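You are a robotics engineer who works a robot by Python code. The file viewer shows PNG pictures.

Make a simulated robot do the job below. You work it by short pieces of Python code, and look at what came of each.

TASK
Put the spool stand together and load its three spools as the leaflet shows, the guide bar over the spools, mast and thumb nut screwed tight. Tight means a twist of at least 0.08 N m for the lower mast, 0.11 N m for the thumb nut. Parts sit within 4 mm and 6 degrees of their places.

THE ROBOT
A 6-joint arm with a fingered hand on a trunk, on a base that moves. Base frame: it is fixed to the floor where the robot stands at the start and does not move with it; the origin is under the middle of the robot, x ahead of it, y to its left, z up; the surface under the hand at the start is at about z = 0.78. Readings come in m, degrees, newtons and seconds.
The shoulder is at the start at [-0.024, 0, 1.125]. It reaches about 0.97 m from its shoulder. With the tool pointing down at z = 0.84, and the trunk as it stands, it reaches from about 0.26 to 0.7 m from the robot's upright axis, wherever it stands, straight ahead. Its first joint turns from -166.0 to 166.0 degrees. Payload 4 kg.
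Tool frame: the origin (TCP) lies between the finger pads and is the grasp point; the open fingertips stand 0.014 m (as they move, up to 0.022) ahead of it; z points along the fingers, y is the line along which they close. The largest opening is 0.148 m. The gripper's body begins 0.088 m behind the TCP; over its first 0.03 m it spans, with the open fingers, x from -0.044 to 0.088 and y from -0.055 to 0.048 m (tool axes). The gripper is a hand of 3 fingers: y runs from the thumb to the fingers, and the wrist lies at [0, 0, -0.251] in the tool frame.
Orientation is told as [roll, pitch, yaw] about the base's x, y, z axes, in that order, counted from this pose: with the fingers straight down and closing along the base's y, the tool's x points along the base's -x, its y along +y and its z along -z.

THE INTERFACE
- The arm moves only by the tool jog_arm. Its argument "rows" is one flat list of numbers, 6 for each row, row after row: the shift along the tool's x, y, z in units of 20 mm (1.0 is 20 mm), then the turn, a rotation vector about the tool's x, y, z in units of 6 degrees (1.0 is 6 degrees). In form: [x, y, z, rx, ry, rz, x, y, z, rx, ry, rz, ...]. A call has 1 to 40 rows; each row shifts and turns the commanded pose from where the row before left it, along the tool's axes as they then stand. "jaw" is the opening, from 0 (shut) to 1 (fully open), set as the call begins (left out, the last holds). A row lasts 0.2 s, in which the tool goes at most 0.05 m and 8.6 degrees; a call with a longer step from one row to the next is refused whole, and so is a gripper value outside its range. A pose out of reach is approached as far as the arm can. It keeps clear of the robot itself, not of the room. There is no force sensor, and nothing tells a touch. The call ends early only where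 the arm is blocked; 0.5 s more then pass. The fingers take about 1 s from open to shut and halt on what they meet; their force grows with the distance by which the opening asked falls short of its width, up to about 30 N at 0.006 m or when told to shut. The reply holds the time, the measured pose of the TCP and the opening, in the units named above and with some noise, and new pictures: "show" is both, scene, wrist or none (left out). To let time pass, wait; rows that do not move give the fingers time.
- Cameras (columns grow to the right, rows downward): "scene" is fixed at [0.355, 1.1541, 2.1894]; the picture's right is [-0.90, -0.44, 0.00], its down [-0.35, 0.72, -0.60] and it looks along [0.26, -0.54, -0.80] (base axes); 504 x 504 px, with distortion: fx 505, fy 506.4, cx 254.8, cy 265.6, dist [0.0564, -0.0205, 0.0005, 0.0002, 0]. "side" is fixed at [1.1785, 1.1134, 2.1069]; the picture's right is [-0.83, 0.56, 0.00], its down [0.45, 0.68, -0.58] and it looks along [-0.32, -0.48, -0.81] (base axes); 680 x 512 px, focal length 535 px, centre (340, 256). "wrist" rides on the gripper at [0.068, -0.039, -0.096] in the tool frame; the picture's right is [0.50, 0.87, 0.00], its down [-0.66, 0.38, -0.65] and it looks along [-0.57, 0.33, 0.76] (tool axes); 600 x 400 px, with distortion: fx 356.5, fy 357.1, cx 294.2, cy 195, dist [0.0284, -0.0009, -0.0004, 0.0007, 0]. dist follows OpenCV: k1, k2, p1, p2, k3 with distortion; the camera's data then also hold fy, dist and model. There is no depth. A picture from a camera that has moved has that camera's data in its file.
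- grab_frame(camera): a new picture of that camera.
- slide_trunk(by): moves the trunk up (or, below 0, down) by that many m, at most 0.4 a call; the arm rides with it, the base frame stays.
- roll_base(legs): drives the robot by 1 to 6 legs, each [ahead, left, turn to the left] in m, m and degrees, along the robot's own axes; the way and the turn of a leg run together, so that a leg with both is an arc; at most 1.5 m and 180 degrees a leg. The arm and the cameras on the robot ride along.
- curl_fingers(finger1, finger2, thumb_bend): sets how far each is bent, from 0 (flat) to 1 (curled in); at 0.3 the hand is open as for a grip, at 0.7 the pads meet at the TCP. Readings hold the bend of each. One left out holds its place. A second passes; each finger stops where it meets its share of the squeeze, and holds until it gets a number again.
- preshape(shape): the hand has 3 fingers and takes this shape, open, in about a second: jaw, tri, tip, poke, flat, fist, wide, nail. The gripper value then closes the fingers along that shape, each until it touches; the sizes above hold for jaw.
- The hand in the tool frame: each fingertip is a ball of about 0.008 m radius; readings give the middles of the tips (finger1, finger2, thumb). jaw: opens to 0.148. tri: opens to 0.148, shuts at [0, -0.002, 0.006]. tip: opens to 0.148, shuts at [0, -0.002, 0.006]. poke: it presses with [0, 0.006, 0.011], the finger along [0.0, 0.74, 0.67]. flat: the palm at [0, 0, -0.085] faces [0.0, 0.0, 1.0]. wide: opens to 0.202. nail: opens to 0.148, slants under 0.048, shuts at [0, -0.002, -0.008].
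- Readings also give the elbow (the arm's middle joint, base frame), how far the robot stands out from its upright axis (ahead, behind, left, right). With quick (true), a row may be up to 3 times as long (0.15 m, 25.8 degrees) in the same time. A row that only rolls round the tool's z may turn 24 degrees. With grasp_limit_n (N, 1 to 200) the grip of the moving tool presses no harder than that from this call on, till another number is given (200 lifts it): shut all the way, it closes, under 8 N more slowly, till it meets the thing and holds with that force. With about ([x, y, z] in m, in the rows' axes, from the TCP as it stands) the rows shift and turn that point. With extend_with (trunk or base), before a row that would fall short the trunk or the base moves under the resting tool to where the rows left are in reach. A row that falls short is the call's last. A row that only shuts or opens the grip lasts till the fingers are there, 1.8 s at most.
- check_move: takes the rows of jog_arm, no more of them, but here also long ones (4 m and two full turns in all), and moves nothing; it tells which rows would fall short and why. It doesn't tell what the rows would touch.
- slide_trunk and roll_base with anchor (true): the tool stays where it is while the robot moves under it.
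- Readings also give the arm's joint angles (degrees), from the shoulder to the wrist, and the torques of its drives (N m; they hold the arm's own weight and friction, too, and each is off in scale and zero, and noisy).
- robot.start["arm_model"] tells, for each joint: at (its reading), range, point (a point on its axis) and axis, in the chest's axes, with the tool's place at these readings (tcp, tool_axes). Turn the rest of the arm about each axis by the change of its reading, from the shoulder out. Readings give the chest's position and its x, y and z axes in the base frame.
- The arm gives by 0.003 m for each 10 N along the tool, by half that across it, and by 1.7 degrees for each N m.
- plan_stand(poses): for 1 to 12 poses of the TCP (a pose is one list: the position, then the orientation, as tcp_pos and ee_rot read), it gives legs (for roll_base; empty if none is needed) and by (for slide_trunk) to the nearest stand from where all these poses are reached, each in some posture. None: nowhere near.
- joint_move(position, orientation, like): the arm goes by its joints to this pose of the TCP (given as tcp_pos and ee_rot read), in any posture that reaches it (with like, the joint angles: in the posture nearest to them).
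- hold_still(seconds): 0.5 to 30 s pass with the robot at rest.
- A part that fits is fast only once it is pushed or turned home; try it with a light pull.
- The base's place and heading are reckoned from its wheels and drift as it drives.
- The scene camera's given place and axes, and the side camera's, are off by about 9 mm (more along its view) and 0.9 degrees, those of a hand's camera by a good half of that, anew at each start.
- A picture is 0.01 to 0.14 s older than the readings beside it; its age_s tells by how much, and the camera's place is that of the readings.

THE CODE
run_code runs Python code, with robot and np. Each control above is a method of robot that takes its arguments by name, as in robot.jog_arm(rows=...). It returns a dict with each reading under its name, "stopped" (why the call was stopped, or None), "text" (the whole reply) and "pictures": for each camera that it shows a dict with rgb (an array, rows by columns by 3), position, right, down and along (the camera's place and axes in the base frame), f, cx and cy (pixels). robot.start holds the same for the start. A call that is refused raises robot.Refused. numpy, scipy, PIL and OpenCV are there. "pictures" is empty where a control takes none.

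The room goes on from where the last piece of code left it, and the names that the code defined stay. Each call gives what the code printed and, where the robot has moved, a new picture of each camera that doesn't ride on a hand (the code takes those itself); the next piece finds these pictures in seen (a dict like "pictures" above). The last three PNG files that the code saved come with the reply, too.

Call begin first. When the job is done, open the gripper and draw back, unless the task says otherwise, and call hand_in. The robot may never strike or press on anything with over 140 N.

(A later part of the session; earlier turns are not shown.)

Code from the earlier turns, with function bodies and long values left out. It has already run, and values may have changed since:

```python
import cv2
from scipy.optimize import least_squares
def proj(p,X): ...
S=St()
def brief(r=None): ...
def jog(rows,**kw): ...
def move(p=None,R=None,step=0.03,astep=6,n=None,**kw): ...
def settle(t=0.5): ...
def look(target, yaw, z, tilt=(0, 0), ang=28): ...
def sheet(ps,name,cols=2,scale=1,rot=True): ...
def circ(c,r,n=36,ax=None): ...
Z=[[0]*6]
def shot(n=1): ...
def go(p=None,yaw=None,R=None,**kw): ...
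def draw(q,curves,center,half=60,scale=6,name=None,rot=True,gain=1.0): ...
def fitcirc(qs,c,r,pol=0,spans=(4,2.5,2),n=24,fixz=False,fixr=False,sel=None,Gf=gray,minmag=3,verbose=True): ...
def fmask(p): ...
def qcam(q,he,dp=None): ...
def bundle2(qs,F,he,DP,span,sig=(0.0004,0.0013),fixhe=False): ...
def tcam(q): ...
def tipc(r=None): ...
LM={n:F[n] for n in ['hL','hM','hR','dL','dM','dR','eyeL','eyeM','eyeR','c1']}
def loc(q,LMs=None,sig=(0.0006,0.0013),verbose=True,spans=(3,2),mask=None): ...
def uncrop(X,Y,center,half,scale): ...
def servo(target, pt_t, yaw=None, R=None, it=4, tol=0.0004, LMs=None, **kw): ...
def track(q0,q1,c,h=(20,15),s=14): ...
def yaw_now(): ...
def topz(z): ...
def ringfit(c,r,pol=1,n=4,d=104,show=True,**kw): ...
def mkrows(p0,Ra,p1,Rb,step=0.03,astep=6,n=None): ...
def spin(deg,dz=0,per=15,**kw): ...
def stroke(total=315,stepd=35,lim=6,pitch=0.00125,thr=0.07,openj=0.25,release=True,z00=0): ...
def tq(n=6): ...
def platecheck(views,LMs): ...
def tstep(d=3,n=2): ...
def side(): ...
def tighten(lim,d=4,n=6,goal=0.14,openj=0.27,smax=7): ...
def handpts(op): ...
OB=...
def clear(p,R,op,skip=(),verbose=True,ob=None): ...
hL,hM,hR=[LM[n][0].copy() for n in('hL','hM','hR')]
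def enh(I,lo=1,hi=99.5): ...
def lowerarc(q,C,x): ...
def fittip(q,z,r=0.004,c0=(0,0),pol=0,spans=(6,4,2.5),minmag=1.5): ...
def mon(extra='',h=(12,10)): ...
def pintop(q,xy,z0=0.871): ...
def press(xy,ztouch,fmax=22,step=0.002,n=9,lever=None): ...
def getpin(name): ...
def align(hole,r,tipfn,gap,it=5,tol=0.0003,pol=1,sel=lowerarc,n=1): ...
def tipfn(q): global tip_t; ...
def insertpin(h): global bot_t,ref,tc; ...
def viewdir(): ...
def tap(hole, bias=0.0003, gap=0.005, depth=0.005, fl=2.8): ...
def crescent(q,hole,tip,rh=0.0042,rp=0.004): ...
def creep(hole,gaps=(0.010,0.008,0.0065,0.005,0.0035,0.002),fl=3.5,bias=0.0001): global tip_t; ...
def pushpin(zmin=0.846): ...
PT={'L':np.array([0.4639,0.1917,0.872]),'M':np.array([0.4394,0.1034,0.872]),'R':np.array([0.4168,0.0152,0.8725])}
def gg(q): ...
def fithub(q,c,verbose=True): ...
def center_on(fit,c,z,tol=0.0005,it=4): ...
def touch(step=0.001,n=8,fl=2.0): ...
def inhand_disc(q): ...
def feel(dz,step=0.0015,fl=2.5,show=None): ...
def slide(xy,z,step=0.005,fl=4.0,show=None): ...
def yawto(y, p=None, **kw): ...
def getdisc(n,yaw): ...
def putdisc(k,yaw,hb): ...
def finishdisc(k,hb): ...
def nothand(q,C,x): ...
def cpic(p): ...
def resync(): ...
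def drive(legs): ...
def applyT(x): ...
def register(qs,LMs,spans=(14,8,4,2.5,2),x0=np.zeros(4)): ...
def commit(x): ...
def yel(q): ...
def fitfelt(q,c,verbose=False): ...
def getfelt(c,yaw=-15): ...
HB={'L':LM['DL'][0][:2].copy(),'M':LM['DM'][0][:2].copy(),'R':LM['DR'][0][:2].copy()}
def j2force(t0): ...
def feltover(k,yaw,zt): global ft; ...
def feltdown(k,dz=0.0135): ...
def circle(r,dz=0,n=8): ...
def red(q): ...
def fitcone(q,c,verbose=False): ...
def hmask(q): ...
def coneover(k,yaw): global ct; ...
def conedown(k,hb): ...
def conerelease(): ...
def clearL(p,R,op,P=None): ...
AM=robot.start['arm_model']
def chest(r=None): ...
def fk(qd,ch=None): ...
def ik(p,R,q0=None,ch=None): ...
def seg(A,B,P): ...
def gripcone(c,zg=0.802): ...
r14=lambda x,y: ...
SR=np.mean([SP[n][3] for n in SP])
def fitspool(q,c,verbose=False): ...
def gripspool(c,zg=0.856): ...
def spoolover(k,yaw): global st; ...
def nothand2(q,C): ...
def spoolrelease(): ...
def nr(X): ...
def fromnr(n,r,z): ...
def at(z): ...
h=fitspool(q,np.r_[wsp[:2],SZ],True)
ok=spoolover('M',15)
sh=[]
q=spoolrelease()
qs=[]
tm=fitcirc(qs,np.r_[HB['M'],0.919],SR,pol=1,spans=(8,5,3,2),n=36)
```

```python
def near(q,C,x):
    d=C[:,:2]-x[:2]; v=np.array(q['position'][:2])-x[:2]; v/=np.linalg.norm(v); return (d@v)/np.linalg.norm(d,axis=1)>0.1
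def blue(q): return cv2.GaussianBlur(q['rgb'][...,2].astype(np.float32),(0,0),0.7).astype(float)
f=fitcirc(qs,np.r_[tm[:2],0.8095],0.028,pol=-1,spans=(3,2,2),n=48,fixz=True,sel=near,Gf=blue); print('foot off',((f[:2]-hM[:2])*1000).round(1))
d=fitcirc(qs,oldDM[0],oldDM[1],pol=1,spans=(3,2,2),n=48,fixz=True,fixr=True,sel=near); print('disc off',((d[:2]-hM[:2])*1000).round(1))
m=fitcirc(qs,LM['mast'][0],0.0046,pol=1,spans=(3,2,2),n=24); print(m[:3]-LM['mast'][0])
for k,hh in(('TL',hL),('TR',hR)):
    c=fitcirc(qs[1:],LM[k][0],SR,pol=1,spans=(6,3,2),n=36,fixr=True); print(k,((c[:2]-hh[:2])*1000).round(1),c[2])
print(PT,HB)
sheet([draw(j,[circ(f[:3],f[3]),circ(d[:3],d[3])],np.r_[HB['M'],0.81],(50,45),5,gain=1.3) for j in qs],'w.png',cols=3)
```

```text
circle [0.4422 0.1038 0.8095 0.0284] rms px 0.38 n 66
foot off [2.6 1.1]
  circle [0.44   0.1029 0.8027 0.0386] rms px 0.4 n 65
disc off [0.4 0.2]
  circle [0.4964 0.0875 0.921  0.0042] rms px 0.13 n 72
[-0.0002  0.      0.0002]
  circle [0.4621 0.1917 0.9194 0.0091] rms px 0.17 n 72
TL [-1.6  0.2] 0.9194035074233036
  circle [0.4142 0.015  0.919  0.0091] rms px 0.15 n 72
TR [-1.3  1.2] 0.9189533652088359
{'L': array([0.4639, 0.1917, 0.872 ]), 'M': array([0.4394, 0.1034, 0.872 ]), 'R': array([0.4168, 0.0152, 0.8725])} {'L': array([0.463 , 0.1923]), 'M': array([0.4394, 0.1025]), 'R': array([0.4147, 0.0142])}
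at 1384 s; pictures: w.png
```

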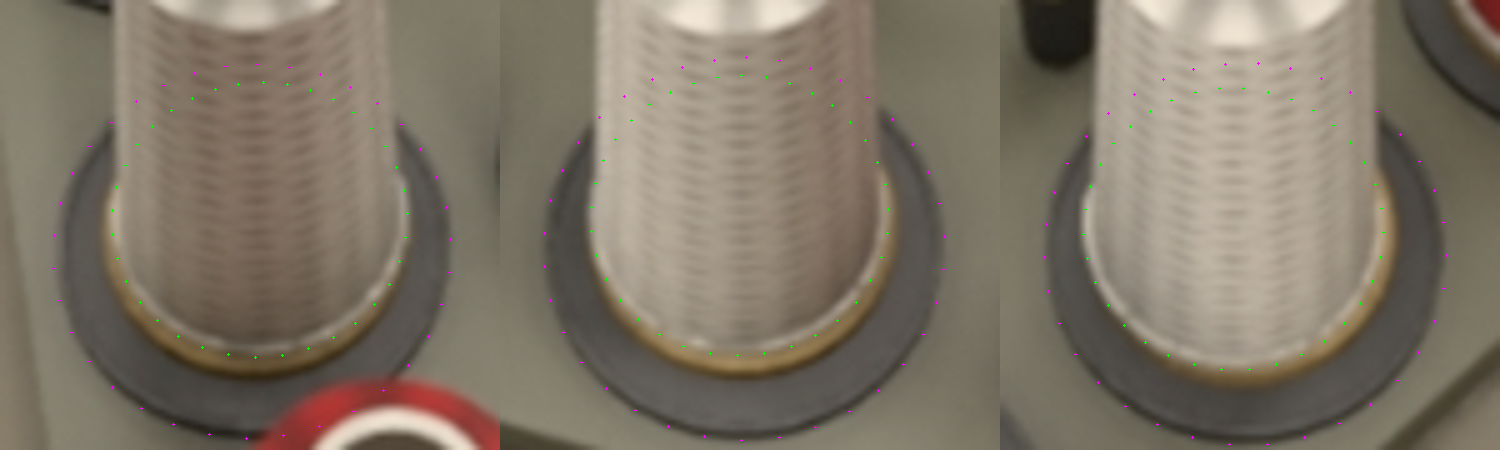

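```python
jog(Z*2,jaw=0.42); yawto(15,np.r_[tm[:2],0.99],step=0.025); go(np.r_[tm[:2],0.95],step=0.015)
q,h=center_on(fitspool,tm[:3],0.935,tol=0.0008,it=3)
go(np.r_[(S.p+S.off)[:2],0.887],step=0.008); settle(); a=shot(2); ha=fitspool(a,h,True); print(a['P'])
jog(Z*5,jaw=0,grasp_limit_n=8); settle(); b=shot(2); hb=fitspool(b,ha,True); print(S.last['opening'],S.last['fingertips'])
move(S.p+[0,0,0.002]); move(S.p+[-0.0022,-0.001,0]); move(S.p-[0,0,0.002]); settle(); c=shot(2); hc=fitspool(c,hb,True); print(c['P'])
jog(Z*3,jaw=0.42); settle(); d=shot(2); hd=fitspool(d,hc,True); print('shift',((hd-ha)*1000).round(1))
sheet([draw(j,[circ(oldFM[0],0.029),circ(oldDM[0],oldDM[1])],(294,160),(110,160),2) for j in (a,b,c,d)],'w.png',cols=4)
```

```text
err [2.1 0.7 0.8]
 err [ 0.5  0.1 -0.8]
  circle [0.4421 0.1041 0.919  0.0091] rms px 0.44 n 36
[0.443  0.1034 0.888 ]
  circle [0.4421 0.1037 0.919  0.0091] rms px 0.47 n 36
0.0403 [[0.0256, 0.0143, 0.0059], [-0.0216, 0.0125, 0.0065], [0.0005, -0.0279, 0.005]]
  circle [0.4387 0.1032 0.919  0.0091] rms px 0.45 n 36
[0.4398 0.1029 0.8876]
  circle [0.4388 0.1023 0.919  0.0091] rms px 0.42 n 36
shift [-3.3 -1.8  0. ]
at 1402 s; pictures: scene, side, w.png
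```

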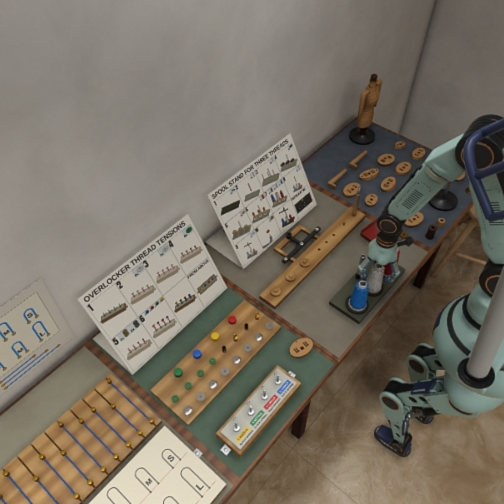

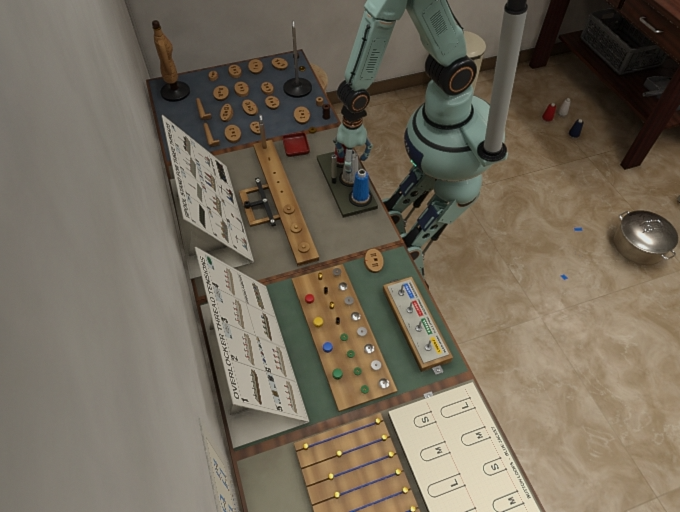

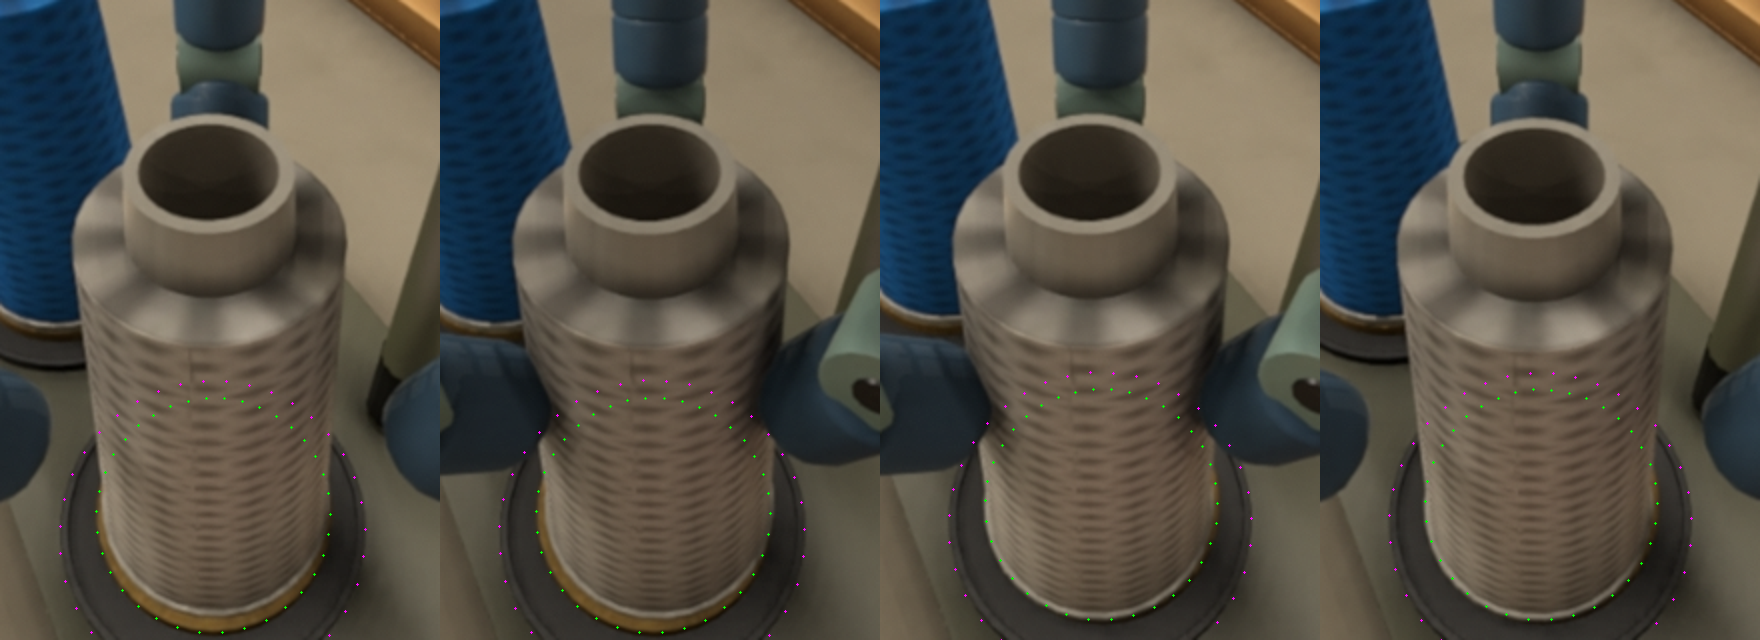

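```python
move(S.p+[0,0,0.06],step=0.012); go(np.r_[(S.p+S.off)[:2],1.02],step=0.02); jog(Z*2,jaw=1.0)
qs=[]
for yaw in(20,-30,-86):
    p,R=look(np.r_[0.455,0.10,0.87],yaw,1.03,ang=34)
    yawto(yaw,p,step=0.03); settle(); qs.append(loc(shot(2)))
tm=fitcirc(qs,np.r_[HB['M'],0.919],SR,pol=1,spans=(8,5,3,2),n=36); print('white top off',((tm[:2]-hM[:2])*1000).round(1))
LM['TM']=[tm[:3].copy(),tm[3],1]
print(AM['range'])
for p in([0.4966,0.0875,1.0],[0.4966,0.0875,1.06],[0.4966,0.0875,1.12],[0.4966,0.0875,1.18],[0.605,-0.188,0.88],[0.605,-0.188,1.1],[0.7264,0.029,0.80],[0.784,0.014,0.81],[0.409,-0.185,0.79]):
    qd,e=ik(np.array(p),-60); print(p,qd.round(),round(e,4))
sheet(qs,'w.png',cols=2)
```

```text
loc ['mast', 'TL', 'TR'] [-0.24  0.03 -0.11] [-0.    0.    0.01] rms 0.29
  loc ['mast', 'TR'] [-0.45 -0.06  0.2 ] [-0.01  0.    0.  ] rms 0.27
  loc ['mast', 'TR'] [0.63 0.09 0.94] [-0.02 -0.03  0.01] rms 0.19
  circle [0.4391 0.1022 0.919  0.0091] rms px 0.14 n 108
white top off [-0.4 -0.5]
[[-164.0, 164.0], [-84.0, 118.0], [0.0, 0.0], [2.0, 147.0], [-164.0, 164.0], [-115.0, 115.0], [-172.0, 172.0]]
[0.4966, 0.0875, 1.0] [ -7.   6.   0. 124.  -1.  42. -38.] 0.0
[0.4966, 0.0875, 1.06] [ -7.   0.   0. 120.  -1.  52. -38.] 0.0
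[0.4966, 0.0875, 1.12] [ -7.  -4.   0. 114.  -1.  62. -38.] 0.0
[0.4966, 0.0875, 1.18] [ -7.  -6.   0. 107.  -1.  72. -38.] 0.0
[0.605, -0.188, 0.88] [ 19.  43.   0.  82.   3.  48. -67.] 0.0
[0.605, -0.188, 1.1] [ 20.  29.   0.  69.   3.  75. -66.] 0.0
[0.7264, 0.029, 0.8] [ -4.  55.   0.  72.  -1.  45. -41.] 0.0
[0.784, 0.014, 0.81] [ -4.  64.   0.  50.  -1.  58. -41.] 0.0
[0.409, -0.185, 0.79] [ 33.  40.   0. 115.  13.  19. -90.] 0.0
at 1412 s; pictures: scene, side, w.png
```

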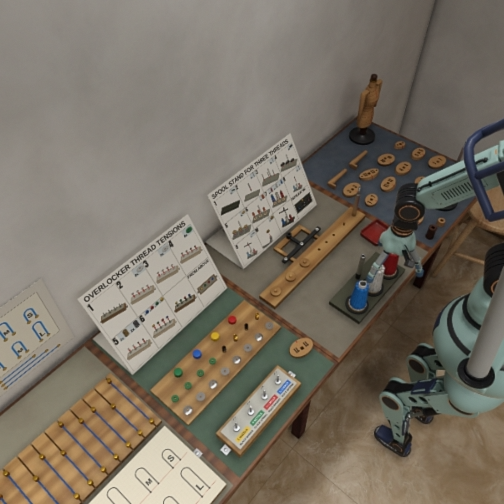

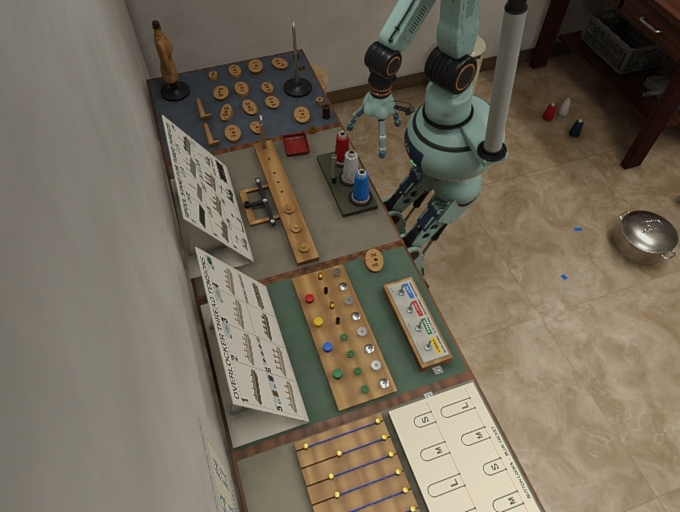

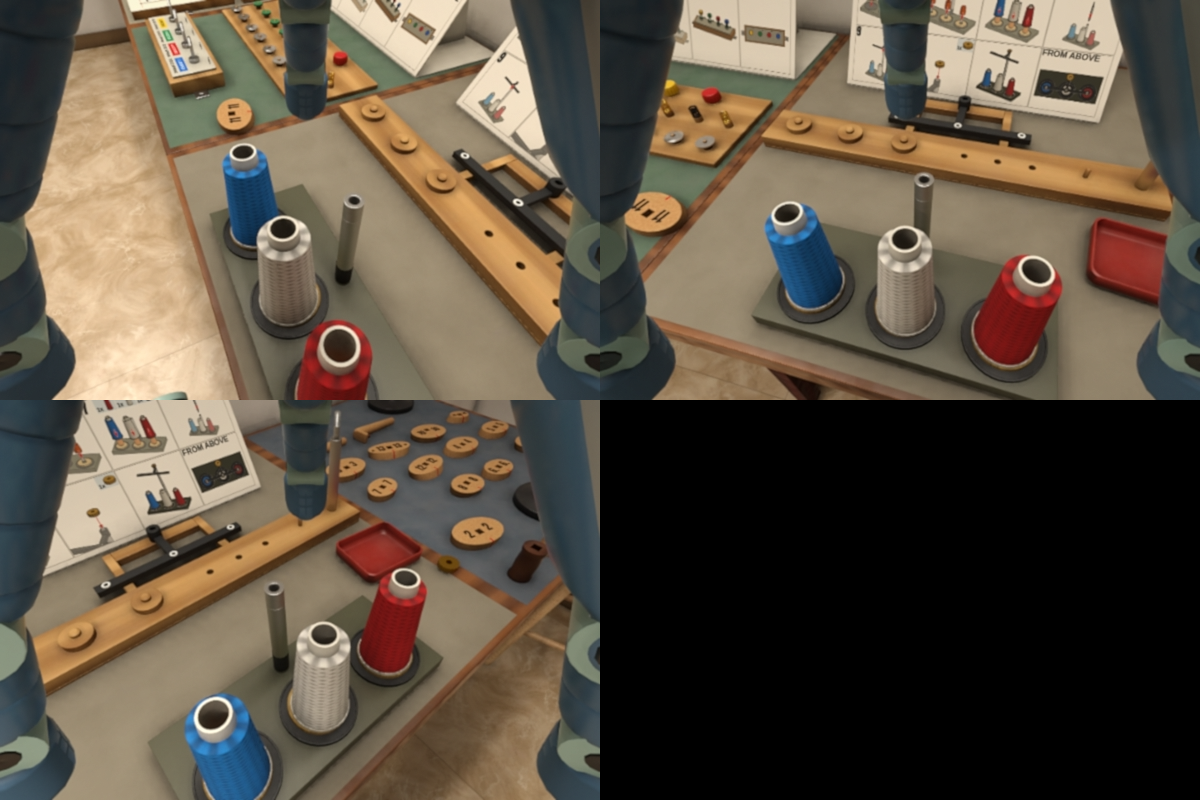

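```python
mA=np.array([0.6055,-0.1877,0.941])
qs=[]
for yaw,z,ang in((-86,0.99,45),(-130,0.99,45),(-30,0.99,45)):
    p,R=look(np.r_[mA[:2],0.88],yaw,z,ang=ang); print(p,ik(p,R)[0].round()); clear(p,R,0.148); print(clearL(p,R,0.148))
    yawto(yaw,p+[0,0,0.03],step=0.03); go(p); settle(); qs.append(loc(shot(3)))
sheet(qs,'w.png',cols=2)
sheet([draw(j,[mA,np.r_[mA[:2],0.909],np.r_[mA[:2],0.80]],np.r_[mA[:2],0.885],(50,130),4,gain=1.2) for j in qs],'w2.png',cols=3)
```

```text
[ 0.5338 -0.083   0.9897] [ 14.  19.   0. 107.   3.  47. -35.]
  clear mm {}
252
  loc ['eyeR'] [-0.12 -0.65 -0.02] [-0.02  0.01 -0.02] rms 0.09
[ 0.6266 -0.0625  0.9897] [ 7. 28.  0. 90.  1. 55. 16.]
  clear mm {}
175
  no landmarks
[ 0.4786 -0.1886  0.9897] [  29.   22.    0.  103.    5.   49. -107.]
  clear mm {}
262
  loc ['eyeR'] [ 0.1  -0.3  -0.04] [-0.02 -0.   -0.02] rms 0.22
at 1423 s; pictures: scene, side, w.png, w2.png
```

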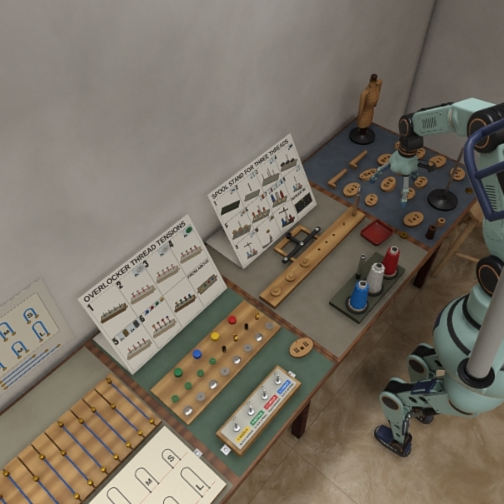

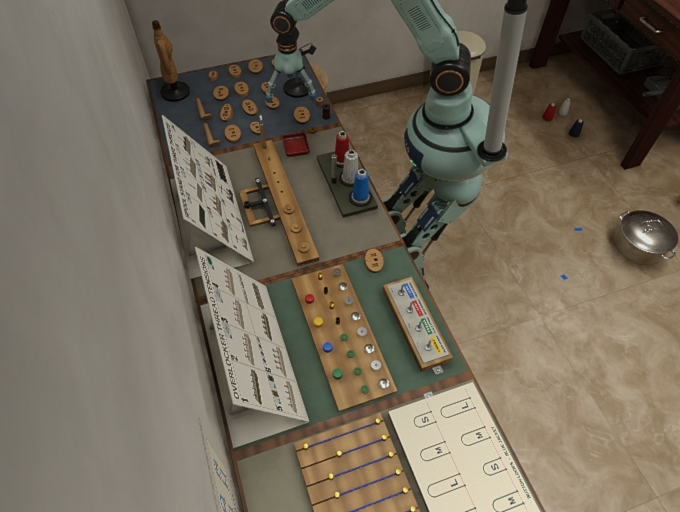

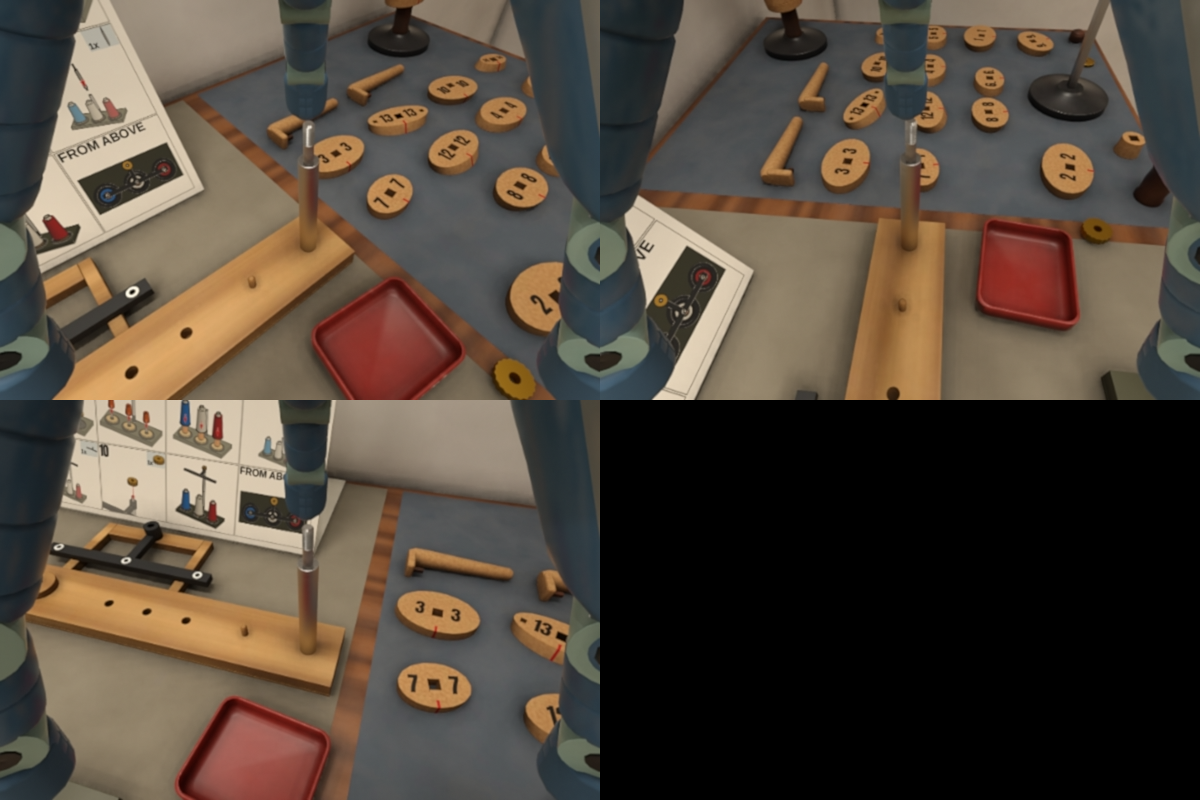

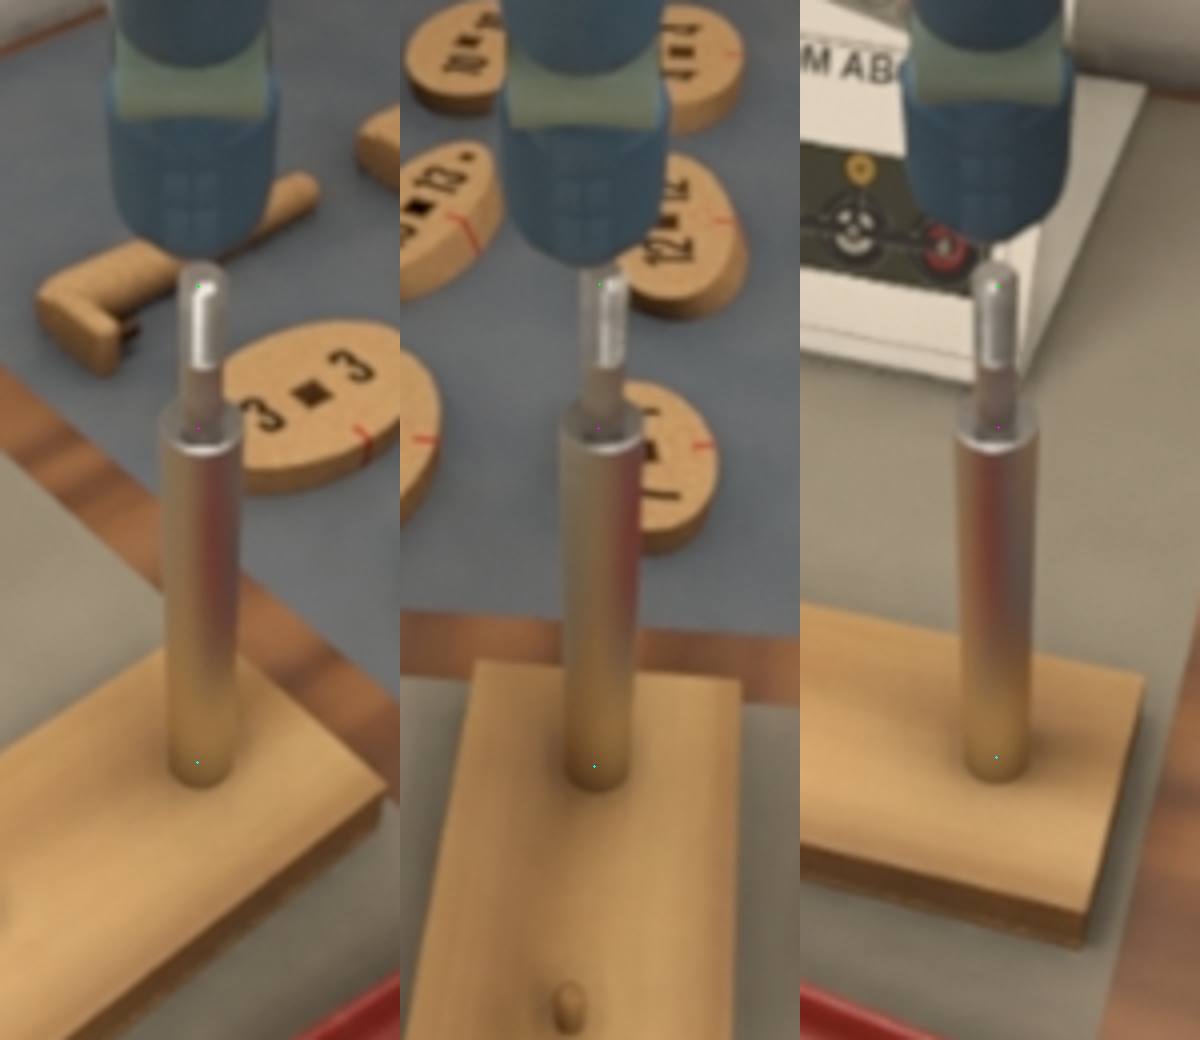

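```python
from scipy.ndimage import map_coordinates
def rodlines(q,A,B,r,n):
    A=np.array(A,float);B=np.array(B,float);ax=(B-A)/np.linalg.norm(B-A); v=np.array(q['position'])-A; v=v-ax*(v@ax); D=np.linalg.norm(v); v/=D; u=np.cross(ax,v); s=r/D
    C=A+np.linspace(0,1,n)[:,None]*(B-A)
    return [C+r*(sg*np.sqrt(1-s*s)*u+s*v) for sg in(1,-1)]
def fitrod(qs,A,B,r,spans=(5,3,2),n=30,fixr=True,prior=None,usemask=True,verbose=True,minmag=2.5):
    A=np.array(A,float);B=np.array(B,float); x=np.r_[A[:2],B[:2],r]; x0=x.copy()
    Is=[cv2.GaussianBlur(q['rgb'].astype(np.float32),(0,0),0.6) for q in qs]; Ms=[hmask(q) if usemask else np.zeros((400,600),bool) for q in qs]
    L=lambda q,y:rodlines(q,np.r_[y[:2],A[2]],np.r_[y[2:4],B[2]],y[4],n)
    for sp in spans:
        obs=[]
        for q,I,M in zip(qs,Is,Ms):
            for k,Ln in enumerate(L(q,x)):
                uv=proj(q,Ln); d=uv[-1]-uv[0]; d/=np.linalg.norm(d); nr_=np.array([-d[1],d[0]]); s=np.arange(-sp-0.5,sp+0.51,0.25)
                P=uv[:,None,:]+s[None,:,None]*nr_
                V=np.stack([map_coordinates(I[...,c],[P[...,1],P[...,0]],order=1,mode='nearest') for c in range(3)],-1)
                g=np.linalg.norm(V[:,4:]-V[:,:-4],axis=-1); j=g.argmax(1); mag=g.max(1); ss=s[2:-2]
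                w=np.maximum(g-0.7*mag[:,None],0); pos=(w*ss).sum(1)/np.maximum(w.sum(1),1e-9)
                u=np.round(uv).astype(int); ins=(u[:,0]>3)&(u[:,0]<596)&(u[:,1]>3)&(u[:,1]<396); u=np.clip(u,0,[599,399])
                ok=(mag>minmag*1.7)&(j>0)&(j<len(ss)-1)&ins&~M[u[:,1],u[:,0]]
                obs.append((q,k,uv+pos[:,None]*nr_,nr_,ok))
        def res(y):
            o=[((proj(q,L(q,y)[k])-e)@nr_)[ok] for q,k,e,nr_,ok in obs]
            o.append((y[:4]-x0[:4])*(1 if prior is None else prior)); o.append([(y[4]-r)*(1e6 if fixr else 1)]); return np.concatenate(o)
        f=least_squares(res,x,x_scale=0.001,loss='soft_l1',f_scale=0.4); x=f.x
    if verbose: print('  rod',x.round(4),'rms',round(f.fun.std(),2),'n',len(f.fun)-5)
    return np.r_[x[:2],A[2]],np.r_[x[2:4],B[2]],x[4]
A,B,r=fitrod(qs,np.r_[mA[:2],0.81],np.r_[mA[:2],0.903],0.008,fixr=False)
A2,B2,r2_=fitrod(qs,np.r_[B[:2],0.914],np.r_[B[:2],0.937],0.004,fixr=False,spans=(3,2))
sh=fitcirc(qs,np.r_[B[:2],0.909],r,pol=0,spans=(3,2),fixr=True,n=36,sel=near)
ft=fitcirc(qs,np.r_[A[:2],0.800],r,pol=0,spans=(3,2),fixr=True,n=36,sel=near)
sheet([draw(j,rodlines(j,A,B,r,20)+rodlines(j,A2,B2,r2_,6)+[circ(sh[:3],r,16),circ(ft[:3],r,16)],np.r_[mA[:2],0.885],(30,85),6,gain=1.2) for j in qs],'w2.png',cols=3)
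```

```text
rod [ 0.6047 -0.1876  0.6047 -0.1874  0.0079] rms 0.29 n 168
  rod [ 0.6044 -0.1875  0.6048 -0.187   0.0038] rms 0.46 n 134
  circle [ 0.6039 -0.1867  0.9113  0.0079] rms px 0.68 n 50
  circle [ 0.605  -0.1876  0.8001  0.0079] rms px 0.26 n 50
at 1423 s; pictures: w2.png
```

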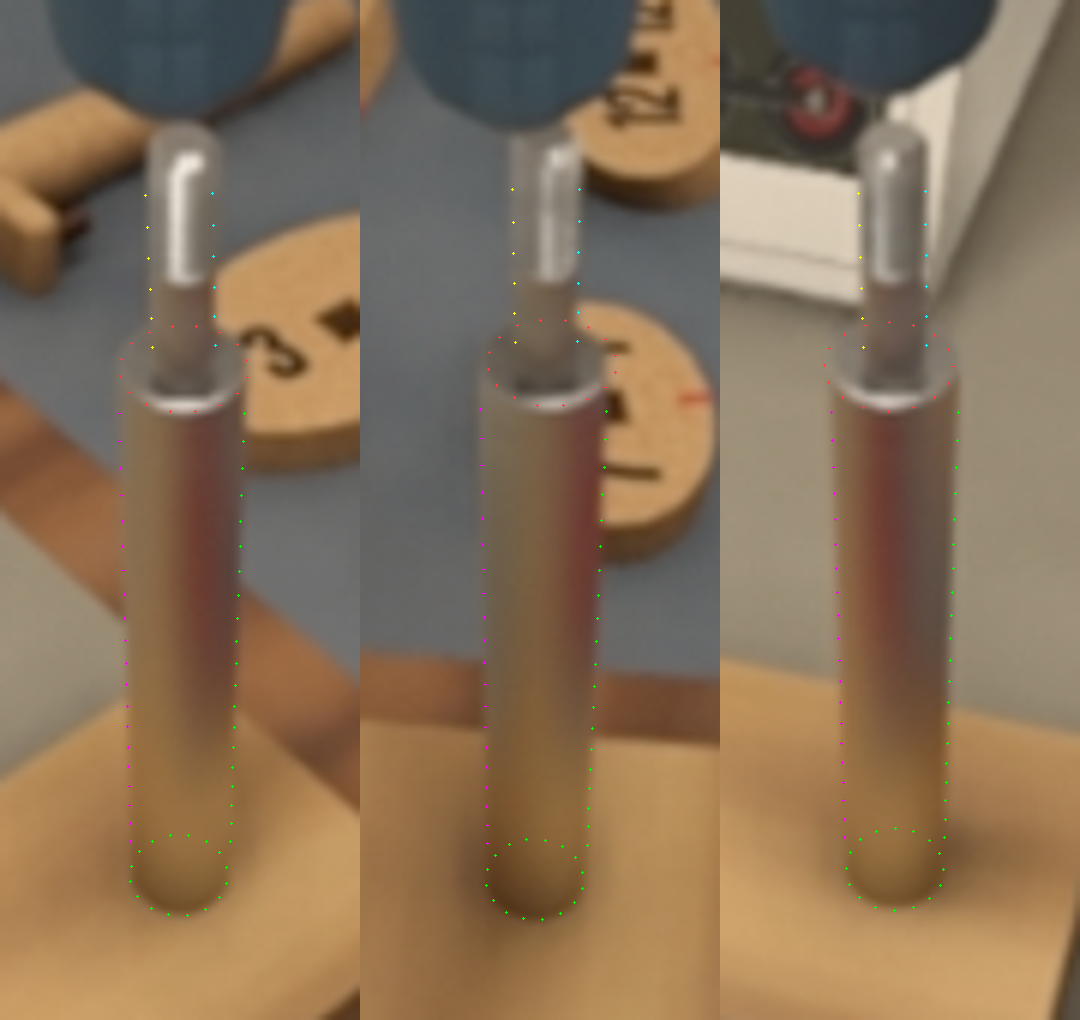

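```python
mA=np.array([0.6047,-0.1875,0.943])
resync(); jog(Z*3,jaw=0.27)
yawto(-100,np.r_[mA[:2],1.0],step=0.025); go(np.r_[mA[:2],0.965],step=0.012); settle(); q=shot(2)
s0=fitcirc([q],np.r_[mA[:2],0.910],0.0079,pol=0,spans=(5,3,2),fixr=True,fixz=True,n=36); print(q['P'])
go(np.r_[mA[:2],0.93],step=0.01); go(np.r_[mA[:2],0.879],step=0.01)
def rodviews(z0,z1,c,r=0.0079,d=90):
    out=[]
    settle(); out.append(shot(2)); spin(d,per=15); settle(); out.append(shot(2)); spin(-d,per=15); settle(); out.append(shot(2))
    A,B,_=fitrod(out,np.r_[c[:2],z0],np.r_[c[:2],z1],r,spans=(7,4,2.5)); return A,B,out
A,B,vs=rodviews(0.81,0.903,mA)
print([v['P'].round(4) for v in vs],S.p+S.off)
sheet([draw(j,rodlines(j,A,B,0.0079,20),(294,200),(100,200),2) for j in vs],'w.png',cols=3)
```

```text
circle [ 0.6048 -0.1885  0.91    0.0079] rms px 0.63 n 30
[ 0.6032 -0.1893  0.962 ]
  rod [ 0.6044 -0.1868  0.6046 -0.1864  0.0079] rms 0.52 n 145
[array([ 0.6042, -0.1888,  0.8777]), array([ 0.6026, -0.1896,  0.8767]), array([ 0.6037, -0.189 ,  0.8775])] [ 0.6046 -0.1874  0.879 ]
at 1438 s; pictures: scene, side, w.png
```

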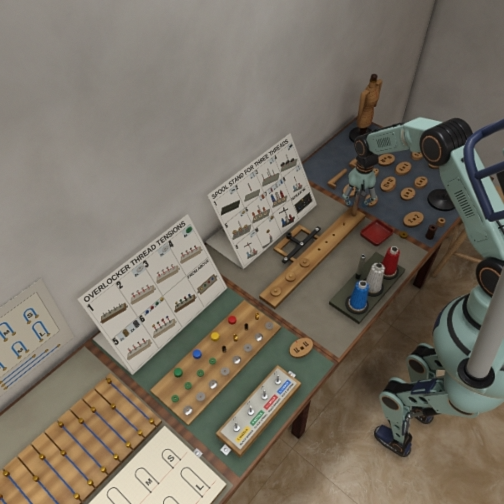

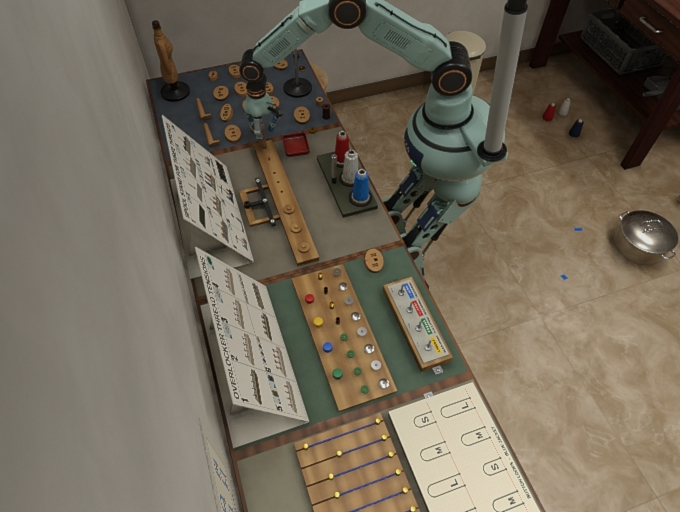

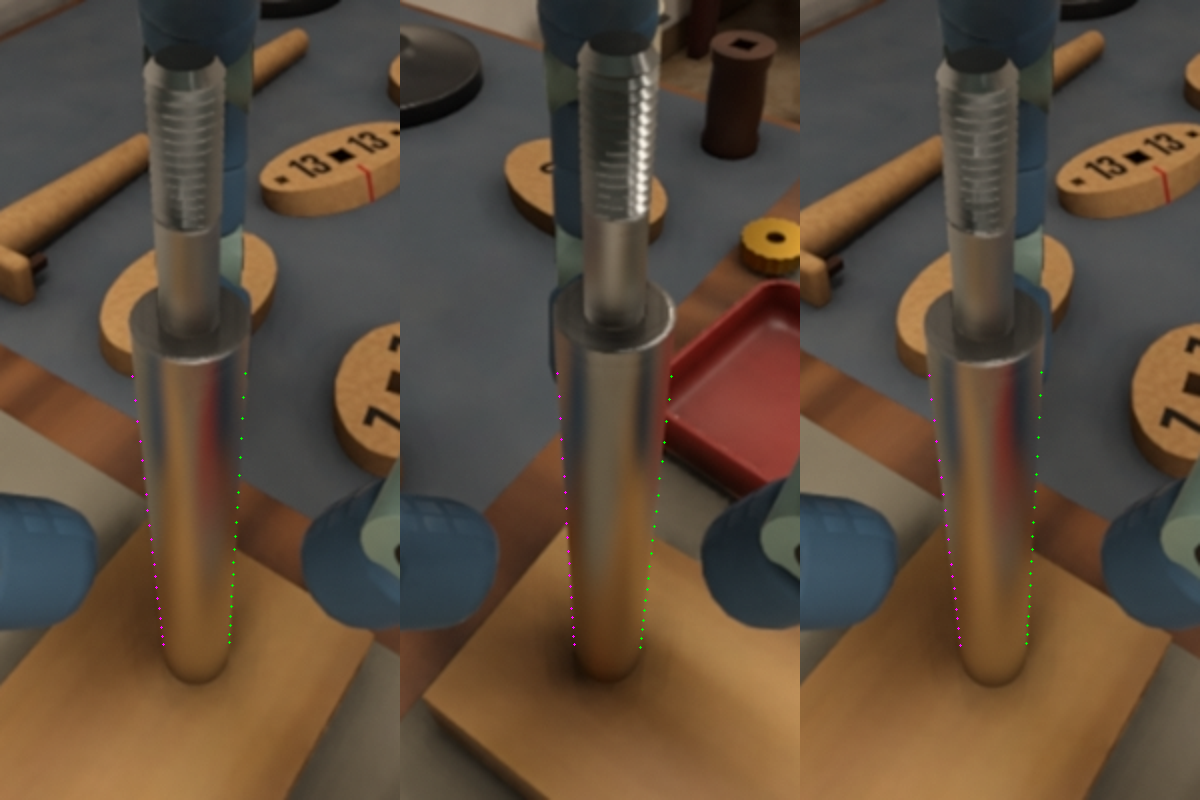

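```python
def rodoff(A,B,vs):
    P=np.mean([v['P'] for v in (vs[0],vs[1],vs[1],vs[2])],0); c=A+(B-A)*(P[2]-0.006-A[2])/(B[2]-A[2]); return c-P,P
e,P=rodoff(A,B,vs); print(e); move(S.p+np.r_[e[:2],0])
A,B,vs=rodviews(0.81,0.903,B); e,P=rodoff(A,B,vs); print(e,P,[v['P'].round(4) for v in vs])
for v in vs:
    print('tool',(v['R'].T@(A-v['P'])*1000).round(1),(v['R'].T@(B-v['P'])*1000).round(1))
sheet([draw(j,rodlines(j,A,B,0.0079,20),(294,200),(100,200),2) for j in vs],'w.png',cols=3)
```

```text
[ 0.0012  0.0027 -0.006 ]
  rod [ 0.6044 -0.1867  0.6049 -0.1864  0.0079] rms 0.78 n 142
[-0.0003  0.     -0.006 ] [ 0.605  -0.1866  0.8776] [array([ 0.6047, -0.1872,  0.8782]), array([ 0.6051, -0.1862,  0.8772]), array([ 0.605 , -0.1867,  0.8778])]
tool [ 0.3 -0.2 68.2] [  0.8   0.  -24.8]
tool [-0.4  0.9 67.2] [ -0.2   0.2 -25.8]
tool [-0.1 -0.5 67.8] [  0.3  -0.2 -25.2]
at 1443 s; pictures: scene, side, w.png
```

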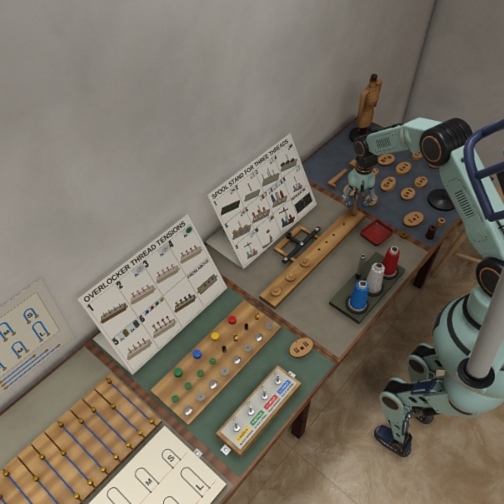

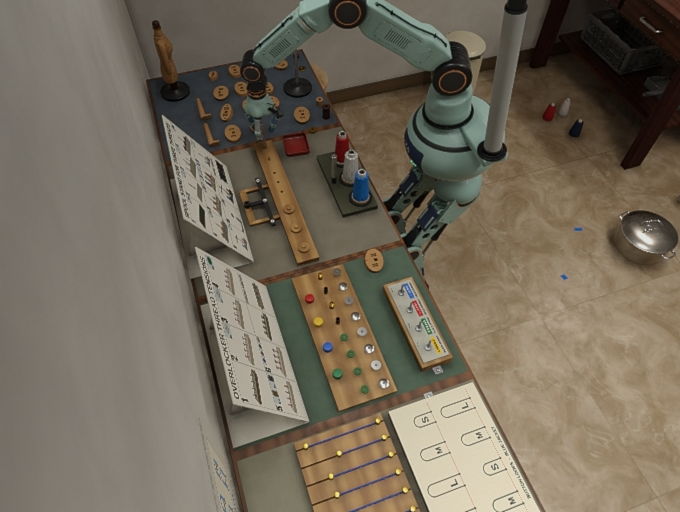

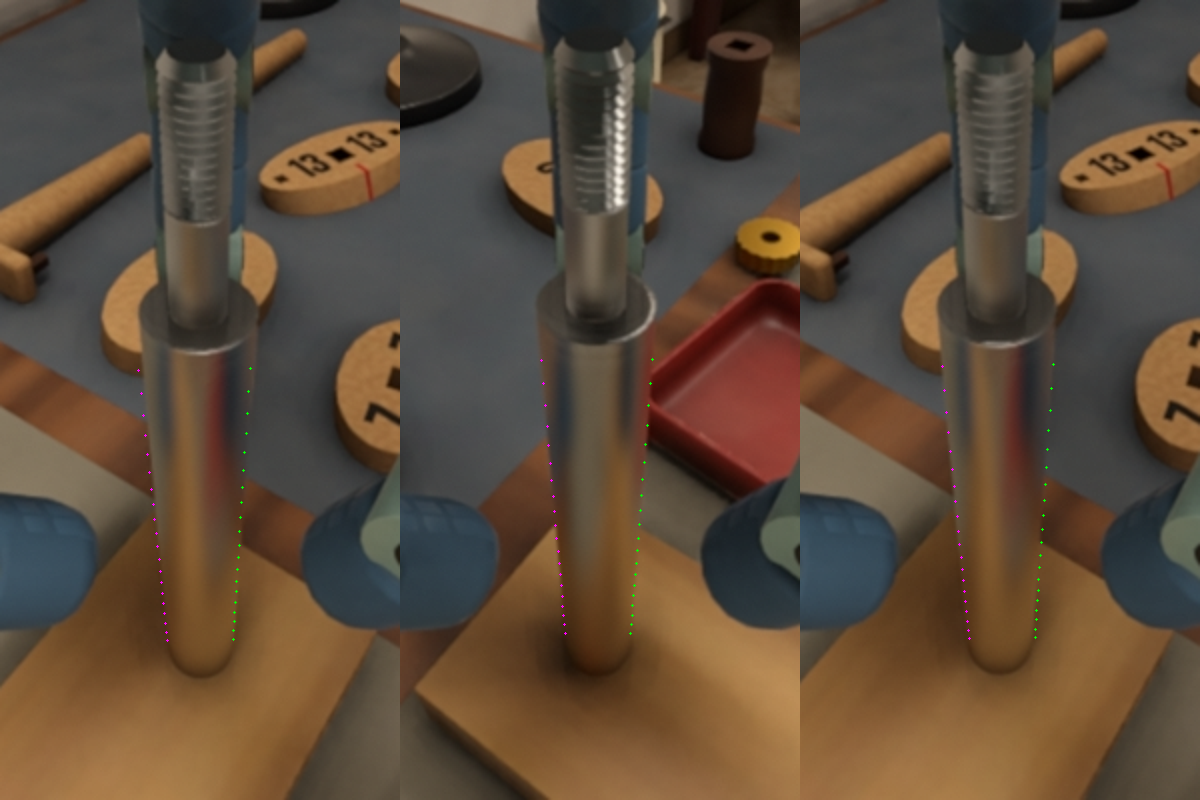

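```python
settle(); a=shot(3); t0=np.array(S.last['joint torques']); jog(Z*3,jaw=0.17); jog(Z*5,jaw=0,grasp_limit_n=14); settle(); b=shot(3); print(S.last['opening'],S.last['fingertips'],side(),tipc())
ims=[a,b]
for dz in(0.004,0.008,0.010,0.012):
    move(S.p+[0,0,dz],step=0.003); settle(); ims.append(shot(3)); print(ims[-1]['P'].round(4),round(j2force(t0[1]),1),side(),S.last['fingertips'])
for j in ims[1:]: print(track(a,j,(294,330),(25,40)),track(a,j,(294,240),(30,20)))
sheet([draw(j,[],(294,200),(50,200),3) for j in ims],'w.png',cols=6)
```

```text
0.0123 [[0.0104, 0.0065, 0.0059], [-0.0111, 0.0056, 0.0053], [0.0003, -0.0131, 0.0049]] 0.1 (array([-0.0001, -0.0005]), 0.0046, array([0.0059, 0.0053, 0.0049]))
[ 0.6053 -0.1856  0.8813] -0.8 0.0 [[0.0104, 0.0065, 0.0059], [-0.0111, 0.0056, 0.0053], [0.0003, -0.0131, 0.0049]]
[ 0.6044 -0.1859  0.889 ] -0.6 0.1 [[0.0105, 0.0062, 0.0051], [-0.0111, 0.0056, 0.0053], [0.0003, -0.0131, 0.0049]]
[ 0.6027 -0.1871  0.8988] -0.2 0.1 [[0.0105, 0.0062, 0.0051], [-0.0111, 0.0056, 0.0053], [0.0003, -0.0131, 0.0049]]
[ 0.6044 -0.1864  0.9109] -0.2 0.3 [[0.0105, 0.0062, 0.0051], [-0.0111, 0.0056, 0.0053], [0.0003, -0.0131, 0.0049]]
(array([-2.6, -1.2]), 0.66) (array([-1.4, -2.6]), 0.88)
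(array([-1. , -1.6]), 0.69) (array([-1. , -2.5]), 0.9)
(array([-1.3, -0.1]), 0.29) (array([-0.9, -1.4]), 0.84)
(array([-1.3,  0.4]), 0.31) (array([-0.4,  0.2]), 0.56)
(array([-1.3,  0.5]), 0.36) (array([-0.1, -1.4]), 0.63)
at 1453 s; pictures: scene, side, w.png
```

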